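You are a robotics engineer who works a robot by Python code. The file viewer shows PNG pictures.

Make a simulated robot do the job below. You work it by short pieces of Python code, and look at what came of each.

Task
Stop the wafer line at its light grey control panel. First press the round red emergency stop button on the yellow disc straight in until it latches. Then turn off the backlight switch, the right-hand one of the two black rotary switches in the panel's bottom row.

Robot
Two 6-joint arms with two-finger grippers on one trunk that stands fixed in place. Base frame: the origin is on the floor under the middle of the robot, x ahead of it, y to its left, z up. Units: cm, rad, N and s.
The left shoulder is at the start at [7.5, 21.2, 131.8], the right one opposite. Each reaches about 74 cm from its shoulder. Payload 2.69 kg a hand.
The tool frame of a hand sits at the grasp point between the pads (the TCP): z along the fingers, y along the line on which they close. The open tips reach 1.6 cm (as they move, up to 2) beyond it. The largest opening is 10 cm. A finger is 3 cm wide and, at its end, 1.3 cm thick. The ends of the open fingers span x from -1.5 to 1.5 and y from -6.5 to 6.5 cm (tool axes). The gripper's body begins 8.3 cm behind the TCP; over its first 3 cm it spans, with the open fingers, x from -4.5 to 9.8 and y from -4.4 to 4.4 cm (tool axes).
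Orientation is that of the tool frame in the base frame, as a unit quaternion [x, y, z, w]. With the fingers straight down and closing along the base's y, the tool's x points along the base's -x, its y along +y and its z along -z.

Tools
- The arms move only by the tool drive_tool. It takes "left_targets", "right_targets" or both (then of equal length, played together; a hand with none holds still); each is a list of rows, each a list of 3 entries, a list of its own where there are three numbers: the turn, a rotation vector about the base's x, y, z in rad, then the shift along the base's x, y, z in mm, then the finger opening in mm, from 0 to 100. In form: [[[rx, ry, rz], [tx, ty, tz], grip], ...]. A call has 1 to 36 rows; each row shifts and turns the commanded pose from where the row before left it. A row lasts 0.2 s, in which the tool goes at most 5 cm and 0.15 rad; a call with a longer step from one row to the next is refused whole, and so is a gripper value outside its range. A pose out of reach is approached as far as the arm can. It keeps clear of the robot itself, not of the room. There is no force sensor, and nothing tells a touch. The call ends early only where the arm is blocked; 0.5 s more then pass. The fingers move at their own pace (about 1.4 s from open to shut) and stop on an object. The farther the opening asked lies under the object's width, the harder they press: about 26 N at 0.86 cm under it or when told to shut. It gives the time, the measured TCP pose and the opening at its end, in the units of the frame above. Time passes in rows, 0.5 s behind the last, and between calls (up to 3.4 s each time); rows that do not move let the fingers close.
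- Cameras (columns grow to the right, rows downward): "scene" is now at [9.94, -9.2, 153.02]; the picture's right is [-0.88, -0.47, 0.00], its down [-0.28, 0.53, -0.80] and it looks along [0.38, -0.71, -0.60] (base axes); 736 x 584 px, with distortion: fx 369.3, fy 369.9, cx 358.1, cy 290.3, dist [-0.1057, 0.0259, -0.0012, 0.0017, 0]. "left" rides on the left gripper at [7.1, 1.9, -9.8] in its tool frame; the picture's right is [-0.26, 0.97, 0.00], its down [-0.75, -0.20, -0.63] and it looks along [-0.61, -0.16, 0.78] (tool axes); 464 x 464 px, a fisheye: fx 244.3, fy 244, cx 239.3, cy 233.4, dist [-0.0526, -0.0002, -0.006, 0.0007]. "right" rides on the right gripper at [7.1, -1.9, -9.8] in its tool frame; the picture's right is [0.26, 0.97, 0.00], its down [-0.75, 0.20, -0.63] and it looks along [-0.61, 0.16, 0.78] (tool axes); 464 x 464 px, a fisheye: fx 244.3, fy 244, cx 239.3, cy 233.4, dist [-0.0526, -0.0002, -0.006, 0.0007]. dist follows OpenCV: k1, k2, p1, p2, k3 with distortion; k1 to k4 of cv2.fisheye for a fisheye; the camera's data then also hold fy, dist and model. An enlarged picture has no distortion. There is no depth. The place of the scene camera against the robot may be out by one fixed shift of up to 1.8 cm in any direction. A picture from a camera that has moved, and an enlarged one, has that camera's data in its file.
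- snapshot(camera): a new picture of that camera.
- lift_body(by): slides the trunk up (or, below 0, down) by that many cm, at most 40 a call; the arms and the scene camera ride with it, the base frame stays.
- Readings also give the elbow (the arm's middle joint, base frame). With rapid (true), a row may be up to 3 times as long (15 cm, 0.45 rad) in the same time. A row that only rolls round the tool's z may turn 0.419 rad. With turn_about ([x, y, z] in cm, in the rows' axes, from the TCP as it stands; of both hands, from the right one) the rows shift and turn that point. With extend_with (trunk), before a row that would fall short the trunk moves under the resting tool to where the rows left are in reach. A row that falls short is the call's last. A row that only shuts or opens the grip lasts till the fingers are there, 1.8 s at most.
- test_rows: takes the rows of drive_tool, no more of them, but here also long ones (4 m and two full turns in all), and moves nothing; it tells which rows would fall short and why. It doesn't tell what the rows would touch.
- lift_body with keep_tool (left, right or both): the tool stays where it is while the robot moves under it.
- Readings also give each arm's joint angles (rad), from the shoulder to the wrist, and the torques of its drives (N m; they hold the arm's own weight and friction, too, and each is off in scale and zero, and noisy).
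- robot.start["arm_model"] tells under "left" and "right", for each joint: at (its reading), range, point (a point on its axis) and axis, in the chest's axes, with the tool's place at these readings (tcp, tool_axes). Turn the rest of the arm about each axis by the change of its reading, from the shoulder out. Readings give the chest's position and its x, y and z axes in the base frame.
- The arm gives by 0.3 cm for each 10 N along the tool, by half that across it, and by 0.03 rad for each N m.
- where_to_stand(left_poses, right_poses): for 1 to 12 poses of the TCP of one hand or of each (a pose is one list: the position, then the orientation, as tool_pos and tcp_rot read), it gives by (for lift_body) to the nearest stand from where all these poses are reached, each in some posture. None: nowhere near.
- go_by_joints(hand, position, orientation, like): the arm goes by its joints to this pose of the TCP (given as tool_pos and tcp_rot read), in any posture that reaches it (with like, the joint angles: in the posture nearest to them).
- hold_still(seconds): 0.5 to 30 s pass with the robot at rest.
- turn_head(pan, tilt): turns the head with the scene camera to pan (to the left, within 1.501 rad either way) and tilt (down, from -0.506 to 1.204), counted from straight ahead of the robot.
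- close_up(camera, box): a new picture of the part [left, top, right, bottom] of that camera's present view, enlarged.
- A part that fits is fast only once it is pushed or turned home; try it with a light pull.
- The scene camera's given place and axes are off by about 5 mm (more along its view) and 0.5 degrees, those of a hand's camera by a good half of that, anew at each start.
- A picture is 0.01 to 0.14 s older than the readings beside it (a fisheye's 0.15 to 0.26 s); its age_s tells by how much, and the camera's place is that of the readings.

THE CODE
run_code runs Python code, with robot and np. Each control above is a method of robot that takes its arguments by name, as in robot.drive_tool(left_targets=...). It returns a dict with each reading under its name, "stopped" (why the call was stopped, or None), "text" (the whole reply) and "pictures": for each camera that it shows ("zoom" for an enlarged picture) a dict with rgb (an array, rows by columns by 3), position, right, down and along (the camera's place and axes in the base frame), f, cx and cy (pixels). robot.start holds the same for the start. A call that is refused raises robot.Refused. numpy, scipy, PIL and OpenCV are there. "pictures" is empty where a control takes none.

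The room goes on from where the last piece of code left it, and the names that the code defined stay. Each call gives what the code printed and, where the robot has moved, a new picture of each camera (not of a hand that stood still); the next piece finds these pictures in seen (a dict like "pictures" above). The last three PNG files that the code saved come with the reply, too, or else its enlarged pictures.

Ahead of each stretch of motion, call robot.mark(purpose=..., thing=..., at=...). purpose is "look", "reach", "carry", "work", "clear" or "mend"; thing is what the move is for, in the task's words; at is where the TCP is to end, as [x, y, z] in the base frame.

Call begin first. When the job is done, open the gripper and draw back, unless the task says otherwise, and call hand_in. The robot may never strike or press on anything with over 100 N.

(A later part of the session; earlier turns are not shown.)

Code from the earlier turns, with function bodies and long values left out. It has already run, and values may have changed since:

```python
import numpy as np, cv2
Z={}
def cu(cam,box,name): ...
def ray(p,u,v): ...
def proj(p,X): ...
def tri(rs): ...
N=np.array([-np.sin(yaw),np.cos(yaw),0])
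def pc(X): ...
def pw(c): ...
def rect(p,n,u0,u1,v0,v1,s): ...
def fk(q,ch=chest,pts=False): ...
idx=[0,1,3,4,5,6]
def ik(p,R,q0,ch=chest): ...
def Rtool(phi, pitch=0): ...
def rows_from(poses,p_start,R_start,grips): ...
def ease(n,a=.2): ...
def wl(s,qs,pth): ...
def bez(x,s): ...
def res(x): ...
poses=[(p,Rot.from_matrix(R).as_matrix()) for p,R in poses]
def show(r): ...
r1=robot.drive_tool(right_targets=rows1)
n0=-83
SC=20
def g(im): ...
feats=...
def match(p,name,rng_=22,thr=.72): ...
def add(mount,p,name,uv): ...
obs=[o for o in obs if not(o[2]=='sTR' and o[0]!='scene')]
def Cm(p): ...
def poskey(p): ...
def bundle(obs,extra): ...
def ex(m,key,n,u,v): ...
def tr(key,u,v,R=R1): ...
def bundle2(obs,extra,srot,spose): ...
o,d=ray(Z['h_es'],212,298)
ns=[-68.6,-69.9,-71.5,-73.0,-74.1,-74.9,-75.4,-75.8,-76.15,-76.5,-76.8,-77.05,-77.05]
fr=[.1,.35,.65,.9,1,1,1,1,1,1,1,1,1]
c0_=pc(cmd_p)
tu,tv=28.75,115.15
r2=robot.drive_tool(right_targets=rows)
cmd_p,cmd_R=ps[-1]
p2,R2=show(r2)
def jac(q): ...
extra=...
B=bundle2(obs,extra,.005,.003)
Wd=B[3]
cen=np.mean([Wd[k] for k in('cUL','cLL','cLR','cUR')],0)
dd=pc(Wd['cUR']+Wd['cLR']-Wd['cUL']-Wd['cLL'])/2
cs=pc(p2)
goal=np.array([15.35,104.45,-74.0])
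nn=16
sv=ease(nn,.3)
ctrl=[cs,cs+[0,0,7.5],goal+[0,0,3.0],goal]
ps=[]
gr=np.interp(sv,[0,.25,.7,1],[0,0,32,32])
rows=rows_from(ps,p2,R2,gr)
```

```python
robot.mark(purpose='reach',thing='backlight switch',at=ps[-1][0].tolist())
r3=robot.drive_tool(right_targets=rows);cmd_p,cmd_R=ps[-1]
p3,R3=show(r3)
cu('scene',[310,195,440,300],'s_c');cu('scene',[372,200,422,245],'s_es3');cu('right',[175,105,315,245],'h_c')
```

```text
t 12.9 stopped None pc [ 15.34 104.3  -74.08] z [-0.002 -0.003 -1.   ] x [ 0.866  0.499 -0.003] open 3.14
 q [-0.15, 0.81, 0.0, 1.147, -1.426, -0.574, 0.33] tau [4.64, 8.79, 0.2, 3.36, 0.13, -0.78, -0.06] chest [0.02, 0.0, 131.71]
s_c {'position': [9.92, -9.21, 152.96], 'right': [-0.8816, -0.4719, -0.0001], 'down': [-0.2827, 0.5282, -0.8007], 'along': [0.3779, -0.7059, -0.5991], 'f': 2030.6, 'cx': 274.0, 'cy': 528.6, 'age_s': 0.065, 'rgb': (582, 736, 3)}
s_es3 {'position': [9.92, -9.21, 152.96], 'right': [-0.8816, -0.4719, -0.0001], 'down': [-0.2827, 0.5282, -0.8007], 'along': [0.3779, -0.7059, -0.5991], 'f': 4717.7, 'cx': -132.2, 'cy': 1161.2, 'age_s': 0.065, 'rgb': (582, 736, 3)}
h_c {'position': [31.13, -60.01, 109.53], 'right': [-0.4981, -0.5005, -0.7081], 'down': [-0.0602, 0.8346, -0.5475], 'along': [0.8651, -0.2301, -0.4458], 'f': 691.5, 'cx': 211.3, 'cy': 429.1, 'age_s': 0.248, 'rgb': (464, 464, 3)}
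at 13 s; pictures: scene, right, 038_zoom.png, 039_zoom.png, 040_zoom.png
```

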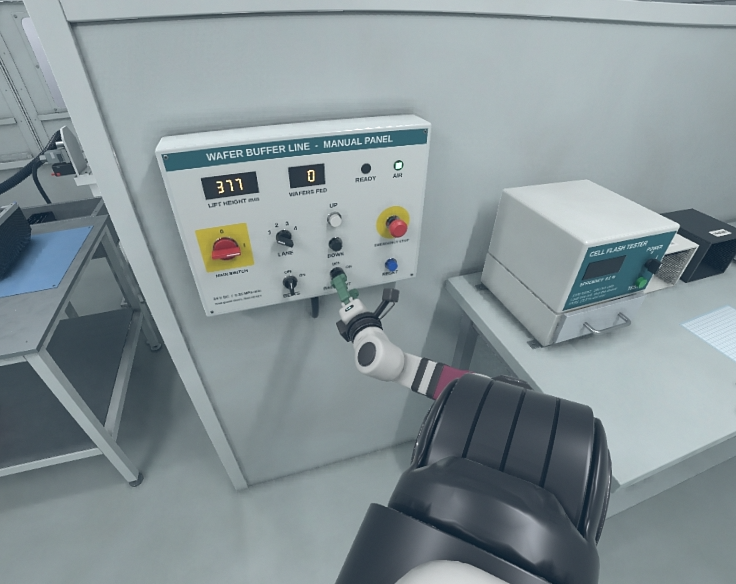

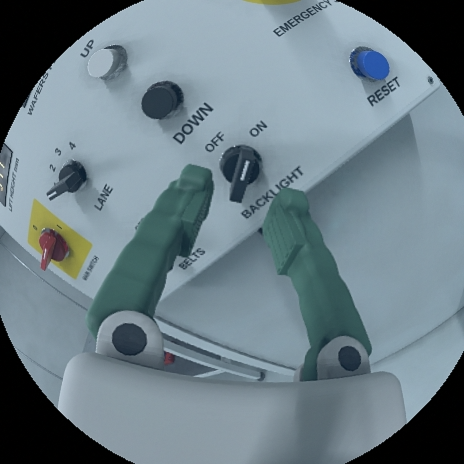

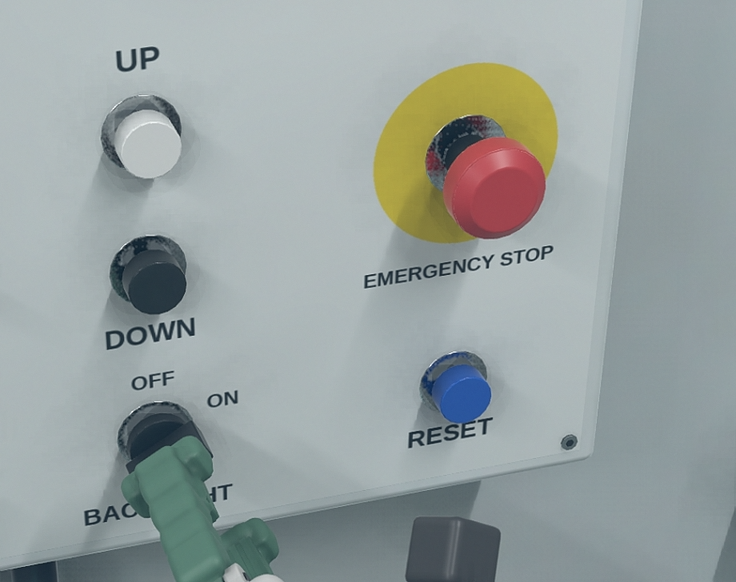

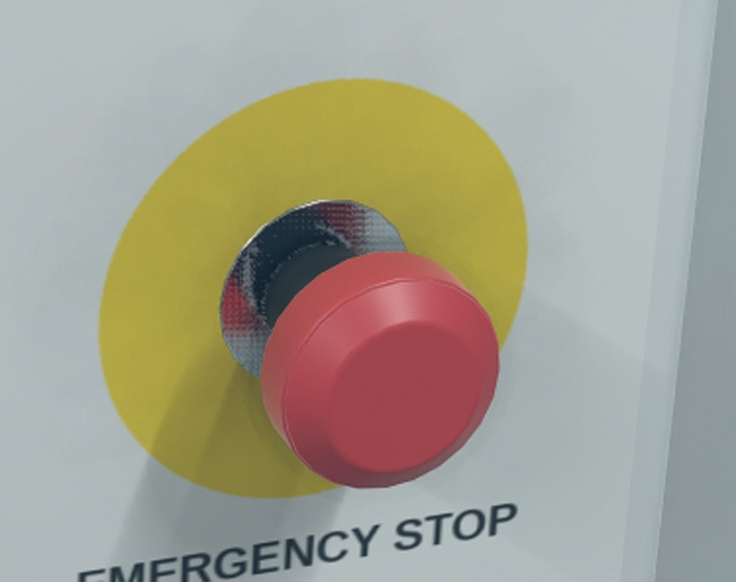

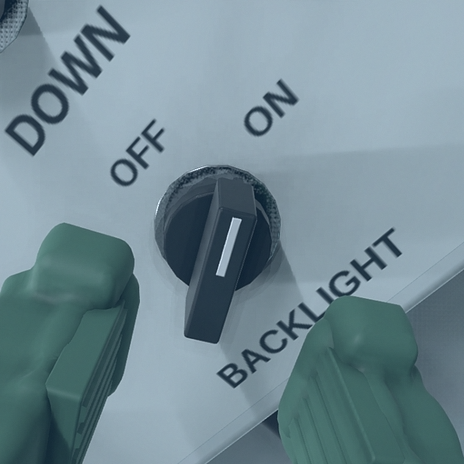

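```python
p=Z['h_c'];p['_r']=rect(p,n0,-18,40,94,140,SC)
for k in ('DOWN','OFFb','ONb','LIGHT'):
    m=match(p,k,thr=.6)
    print(k,m)
    if m is not None: add('right',p,k,m[0])
extra+=[ex('right','h_c','markR',237,219),ex('right','h_c','markL',221,276),ex('right','h_c','cUL',184,337),ex('right','h_c','cLL',218,343),ex('right','h_c','cLR',257,215),ex('right','h_c','cUR',220,208)]
B=bundle2(obs,extra,.005,.004)
Wd=B[3];cen=np.mean([Wd[k] for k in('cUL','cLL','cLR','cUR')],0)
print('centre',pc(cen).round(2),'tool',(R3.T@(cen-p3)).round(2))
# direct, in the tool frame, with the camera corrected by the finger symmetry
for nm,uv in dict(UL=(184,337),LL=(218,343),LR=(257,215),UR=(220,208)).items():
    o,d=ray(p,*uv);X=o+d*(-78.87-o@N)/(d@N);print(nm,(R3.T@(X-p3)).round(2))
cu('right',[160,150,330,320],'h_c2')
c3=R3.T@(p['position']-p3);print(c3)
for uv in [(131,262),(312,325)]:
    d=R3.T@ray(p,*uv)[1];print((c3+d*(1.4-c3[2])/d[2]).round(2))
```

```text
DOWN (array([ 15.14476797, 109.05618039]), np.float32(0.6976514))
OFFb (array([ 15.11644567, 106.62213563]), np.float32(0.82415456))
ONb (array([ 18.3005582 , 105.11652264]), np.float32(0.8979048))
LIGHT (array([16.90984425, 99.92744847]), np.float32(0.631615))
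plane [-0.23  0.01] -81.88 cost 44.8
  scene [-0.24  0.02  0.34] [ 0.07  0.54 -0.68]
  right [-0.02  0.2  -0.48] [-0.22 -0.13 -0.12]
  left [ 0.11 -0.15 -0.04] [-0.04  0.02 -0.02]
  [  9.8  -9.1 153. ] [-0.04  0.    0.04] [ 0.01  0.   -0.  ]
  [  9.9  -9.2 153. ] [-0.07  0.    0.11] [-0.01  0.    0.  ]
  [ 18.5 -30.  144.4] [-0.2  -0.09  0.34] [-0.02 -0.01 -0.  ]
  [ 19.8  30.7 140.6] [ 0.07 -0.1  -0.02] [-0.  0. -0.]
  [ 22.6 -60.1 121.9] [ 0.2   0.09 -0.96] [-0.06  0.   -0.02]
  [ 28.1 -65.9 122.6] [0.11 0.3  0.13] [ 0.06 -0.04  0.03]
  [ 31.1 -60.  109.5] [-0.12 -0.18  0.19] [ 0.    0.04 -0.02]
  bUL [-6.27 -8.06  1.12] [ 13.73 103.94 -80.79]
  bUR [-3.38 -6.33  1.15] [ 16.61 105.67 -80.75]
  cLL [-5.85 -8.81  2.98] [ 14.13 103.19 -78.93]
  cLR [-2.93 -7.06  3.04] [ 17.06 104.93 -78.86]
  cUL [-6.26 -8.09  3.01] [ 13.72 103.91 -78.9 ]
  cUR [-3.37 -6.39  3.02] [ 16.62 105.61 -78.88]
  es [8.78 3.29 4.28] [ 28.76 115.29 -77.57]
  markL [-4.5  -7.53  3.03] [ 15.49 104.47 -78.88]
  markR [-3.27 -6.82  3.05] [ 16.72 105.18 -78.85]
  OFFb [-4.67 -4.95  0.  ] [ 15.33 107.05 -81.9 ]
  ONb [-1.67 -6.38  0.  ] [ 18.33 105.62 -81.89]
centre [ 15.38 104.41 -78.89] tool [ 0.11 -0.08  4.81]
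UL [-1.59 -0.26  4.79]
LL [-1.54  0.58  4.8 ]
LR [1.79 0.54 4.79]
UR [ 1.74 -0.27  4.79]
h_c2 {'position': [31.13, -60.01, 109.53], 'right': [-0.4981, -0.5005, -0.7081], 'down': [-0.0602, 0.8346, -0.5475], 'along': [0.8651, -0.2301, -0.4458], 'f': 597.1, 'cx': 214.6, 'cy': 226.9, 'age_s': 0.248, 'rgb': (464, 464, 3)}
[ 7.13339854 -1.89778727 -9.70890976]
[ 1.68 -1.88  1.4 ]
[1.31 1.57 1.4 ]
at 13 s; pictures: 042_zoom.png
```

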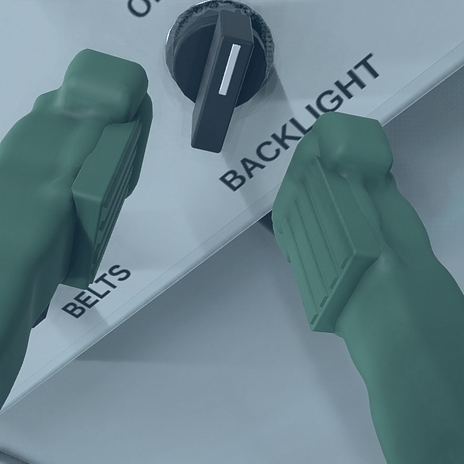

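```python
cs=pc(cmd_p);goal=np.array([15.38,104.5,-78.3])
sv=ease(6,.4)
ps=[(pw(cs+(goal-cs)*s),cmd_R) for s in sv]+[(pw(goal),cmd_R)]
rows=rows_from(ps,cmd_p,cmd_R,[32,32,28,24,20,20,0])
rows[-1]=[[0,0,0],[0,0,0],0]
robot.mark(purpose='reach',thing='backlight switch',at=ps[-1][0].tolist())
r4=robot.drive_tool(right_targets=rows);cmd_p,cmd_R=ps[-1]
p4,R4=show(r4)
cu('scene',[312,252,372,302],'s_d');cu('right',[185,135,305,255],'h_d')
```

```text
t 16.0 stopped None pc [ 15.42 104.09 -78.51] z [ 0.    -0.003 -1.   ] x [ 0.867  0.498 -0.001] open 0.88
 q [0.005, 0.845, 0.0, 0.902, -1.62, -0.485, 0.538] tau [8.46, 12.41, -0.02, 4.9, 0.32, -1.99, 0.02] chest [0.07, -0.15, 131.55]
s_d {'position': [10.0, -9.44, 152.93], 'right': [-0.8818, -0.4717, -0.0003], 'down': [-0.2829, 0.5295, -0.7997], 'along': [0.3774, -0.7051, -0.6004], 'f': 4300.6, 'cx': 556.1, 'cy': 446.1, 'age_s': 0.086, 'rgb': (582, 736, 3)}
h_d {'position': [34.24, -63.01, 109.49], 'right': [-0.4967, -0.4996, -0.7098], 'down': [-0.0605, 0.8357, -0.5459], 'along': [0.8658, -0.2282, -0.4453], 'f': 860.0, 'cx': 208.5, 'cy': 383.7, 'age_s': 0.237, 'rgb': (464, 464, 3)}
at 16 s; pictures: scene, right, 044_zoom.png, 045_zoom.png
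```

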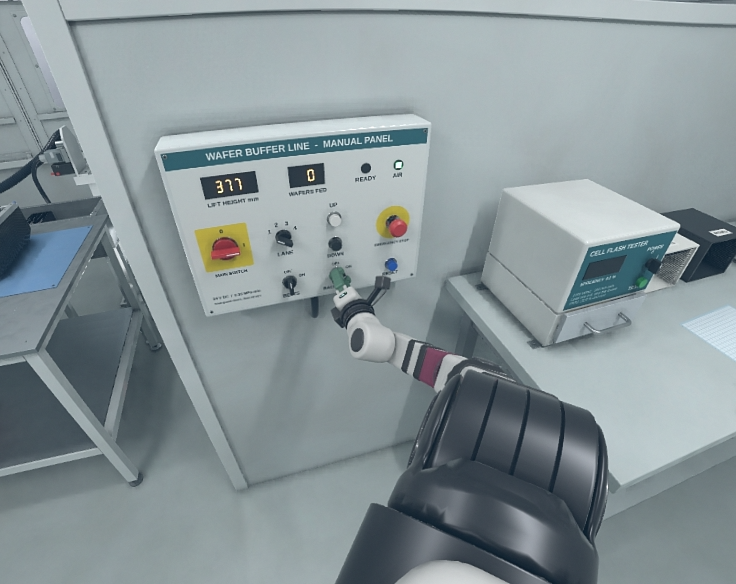

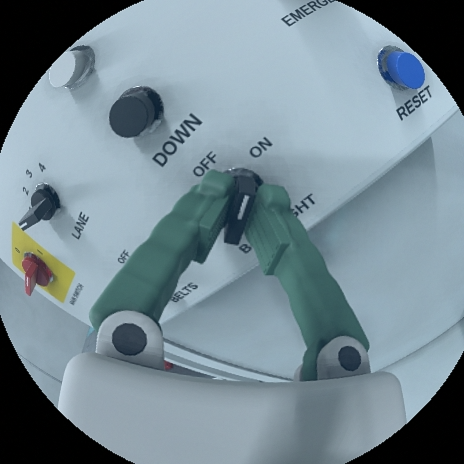

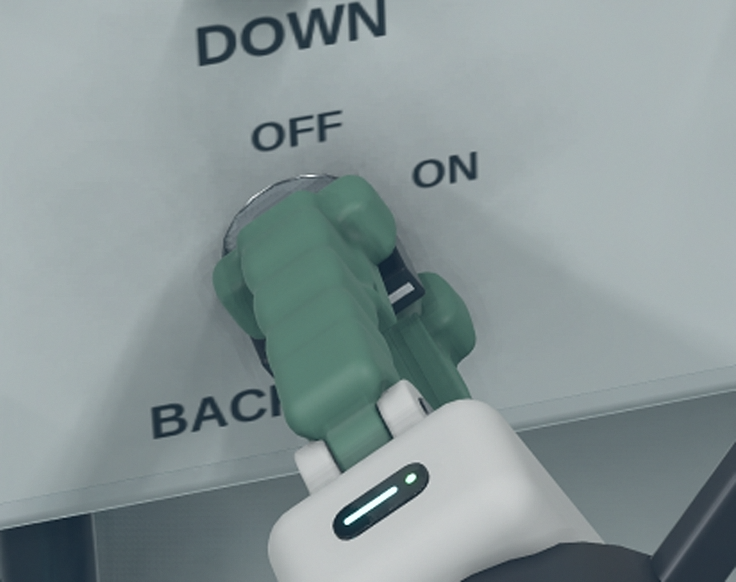

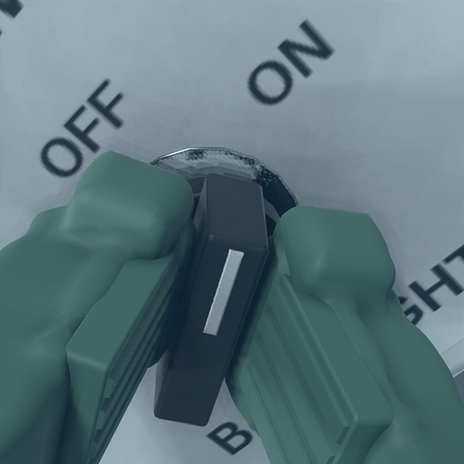

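```python
p=Z['h_d'];cc=[]
for nm,uv in dict(UL=(154,416),LL=(206,424),LR=(268,246),UR=(208,236)).items():
    o,d=ray(p,*uv);X=o+d*(-78.89-o@N)/(d@N);cc.append(R4.T@(X-p4))
print(np.round(cc,2),np.mean(cc,0).round(2))
xoff=float(np.clip(np.mean(cc,0)[0],-.25,.25))
cs=pc(cmd_p)
axis=np.array([15.42,104.22,-78.3])+xoff*np.array([np.sin(np.pi/3),.5,0])
sv=ease(10,.3);ps=[]
for i,s in enumerate(sv):
    ph=np.radians(60-61*s);c=axis-xoff*np.array([np.sin(ph),np.cos(ph),0])
    w=min(1,(i+1)/2);c=cs+(c-cs)*w
    ps.append((pw(c),Rtool(ph)))
rows=rows_from(ps,cmd_p,cmd_R,[0]*len(ps));print(max(np.linalg.norm(r[0]) for r in rows),pc(ps[-1][0]).round(2))
robot.mark(purpose='work',thing='backlight switch',at=ps[-1][0].tolist())
r5=robot.drive_tool(right_targets=rows);cmd_p,cmd_R=ps[-1]
p5,R5=show(r5)
cu('scene',[312,252,372,302],'s_e');cu('right',[185,135,305,255],'h_e')
```

```text
[[-1.76 -0.66  0.38]
 [-1.72  0.17  0.38]
 [ 1.62  0.15  0.38]
 [ 1.56 -0.67  0.37]] [-0.07 -0.25  0.38]
0.13614965980872237 [ 15.35 104.26 -78.3 ]
t 18.9 stopped None pc [ 15.08 104.3  -78.57] z [ 0.005 -0.001 -1.   ] x [-0.011  1.    -0.001] open 0.91
 q [0.014, 0.843, 0.0, 0.89, -1.627, -0.482, -0.513] tau [3.8, 9.45, 0.02, 2.04, 0.25, -0.34, -0.26] chest [0.01, 0.18, 131.56]
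s_e {'position': [9.93, -9.08, 152.98], 'right': [-0.8815, -0.4722, 0.0004], 'down': [-0.2828, 0.5274, -0.8012], 'along': [0.3781, -0.7063, -0.5984], 'f': 4300.6, 'cx': 556.1, 'cy': 446.1, 'age_s': 0.075, 'rgb': (582, 736, 3)}
h_e {'position': [39.41, -57.76, 111.46], 'right': [-0.6797, -0.6832, 0.2666], 'down': [-0.5933, 0.2985, -0.7476], 'along': [0.4312, -0.6663, -0.6083], 'f': 860.0, 'cx': 208.5, 'cy': 383.7, 'age_s': 0.225, 'rgb': (464, 464, 3)}
at 19 s; pictures: scene, right, left, 048_zoom.png, 049_zoom.png
```

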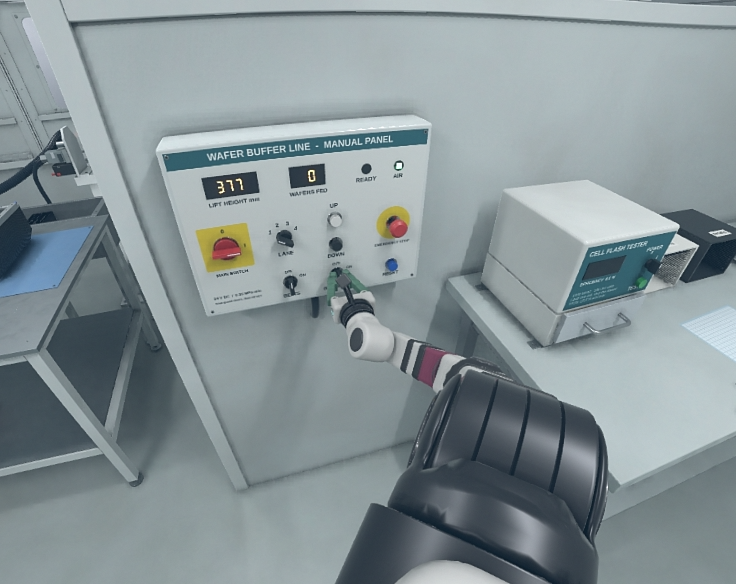

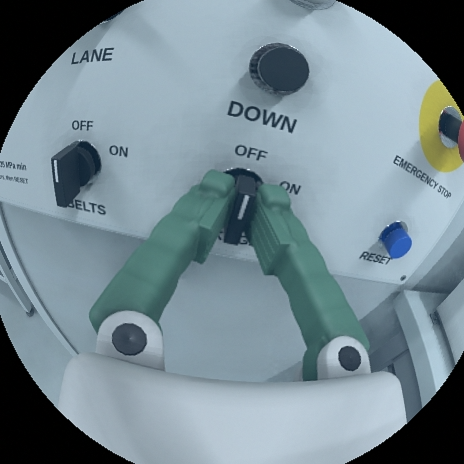

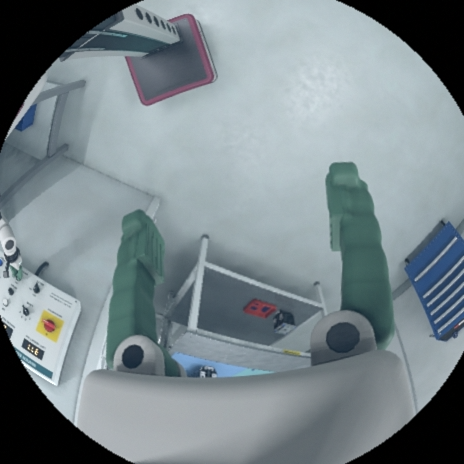

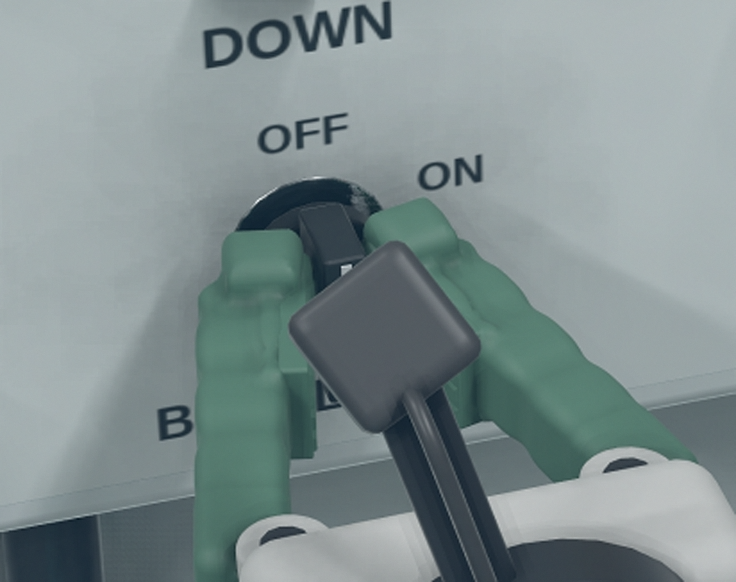

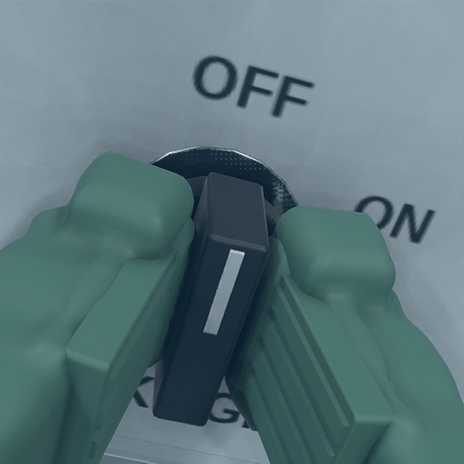

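```python
cs=pc(cmd_p);goal=cs+[0,1.5,13.]
sv=ease(8,.4)
ps=[(cmd_p,cmd_R)]+[(pw(cs+np.array([0,1.5*s**3,13*s])),cmd_R) for s in sv]
rows=rows_from(ps,cmd_p,cmd_R,[32,32,36,50,70,90,100,100,100])
rows[0]=[[0,0,0],[0,0,0],32]
t=robot.test_rows(right_targets=rows)['text'];print(t)
if 'every row is in reach' in t:
    robot.mark(purpose='clear',thing='backlight switch',at=ps[-1][0].tolist())
    r6=robot.drive_tool(right_targets=rows);cmd_p,cmd_R=ps[-1]
    p6,R6=show(r6)
    cu('scene',[150,110,440,330],'s_all3');cu('scene',[310,195,440,300],'s_f');cu('right',[180,100,310,230],'h_f')
```

```text
every row is in reach
t 21.9 stopped None pc [ 15.3  105.53 -65.45] z [ 0.001 -0.001 -1.   ] x [-0.019  1.    -0.001] open 10.02
 q [-0.417, 0.745, 0.0, 1.578, -1.262, -0.75, -0.993] tau [1.85, 7.16, 0.08, 3.74, -0.33, -0.52, 0.03] chest [-0.03, 0.01, 131.63]
s_all3 {'position': [9.94, -9.21, 152.96], 'right': [-0.8817, -0.4719, 0.0], 'down': [-0.2827, 0.5282, -0.8007], 'along': [0.3778, -0.7059, -0.5991], 'f': 891.0, 'cx': 533.3, 'cy': 471.2, 'age_s': 0.097, 'rgb': (582, 736, 3)}
s_f {'position': [9.94, -9.21, 152.96], 'right': [-0.8817, -0.4719, 0.0], 'down': [-0.2827, 0.5282, -0.8007], 'along': [0.3778, -0.7059, -0.5991], 'f': 2030.6, 'cx': 274.0, 'cy': 528.6, 'age_s': 0.097, 'rgb': (582, 736, 3)}
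h_f {'position': [29.95, -48.72, 112.71], 'right': [-0.6769, -0.6821, 0.2768], 'down': [-0.5992, 0.2921, -0.7453], 'along': [0.4275, -0.6703, -0.6064], 'f': 732.8, 'cx': 210.3, 'cy': 474.1, 'age_s': 0.247, 'rgb': (464, 464, 3)}
at 22 s; pictures: scene, right, 053_zoom.png, 054_zoom.png, 055_zoom.png
```

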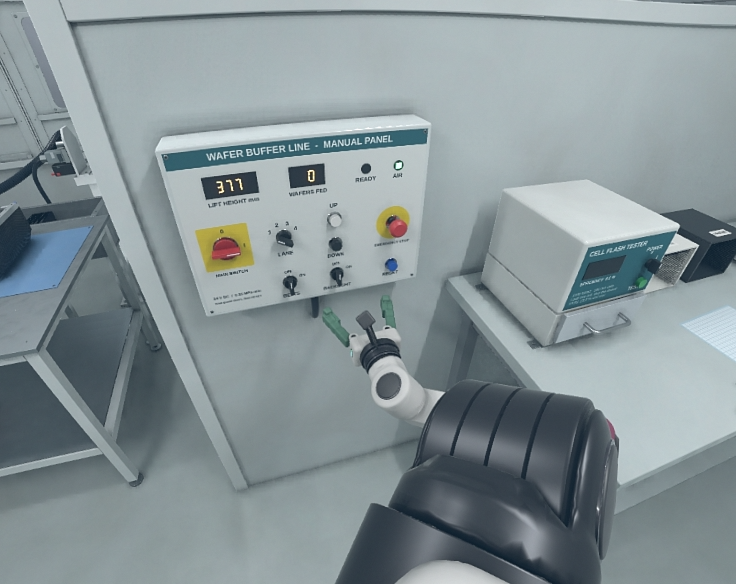

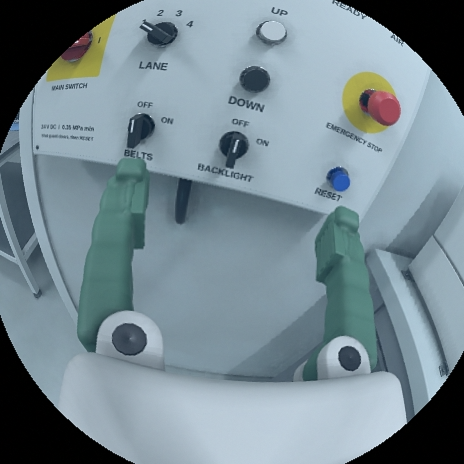

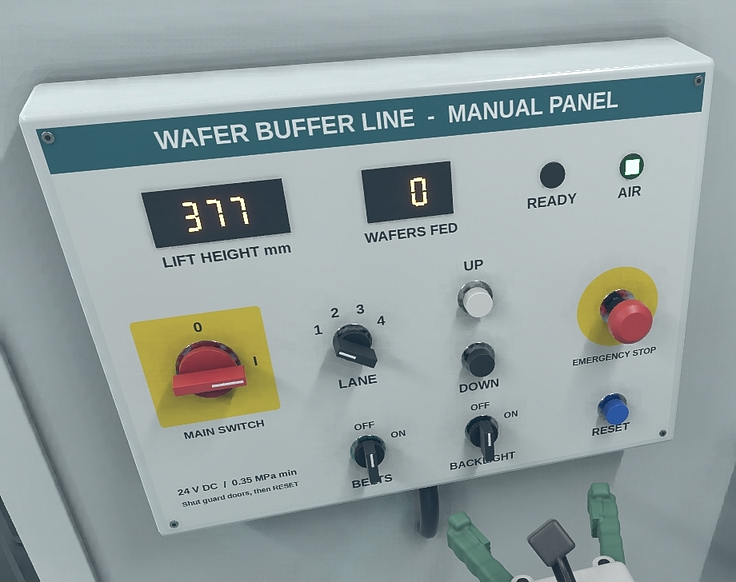

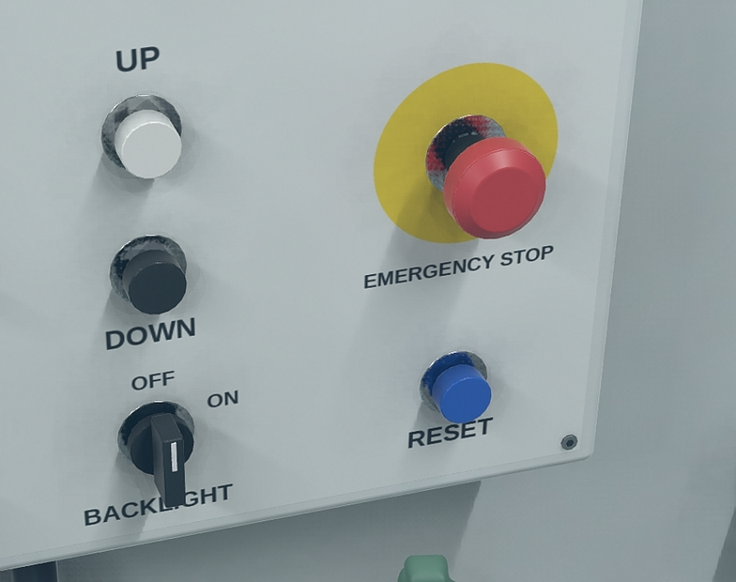

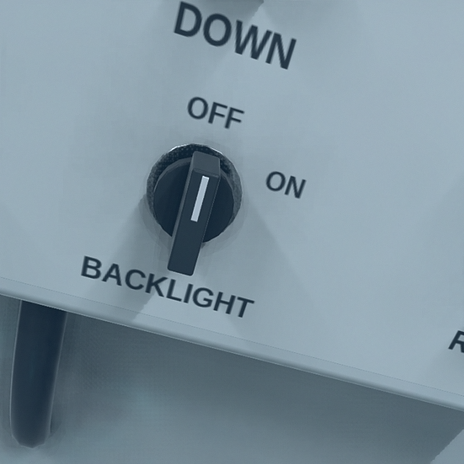

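Request:
hand_in()

```text
Handed in.
```

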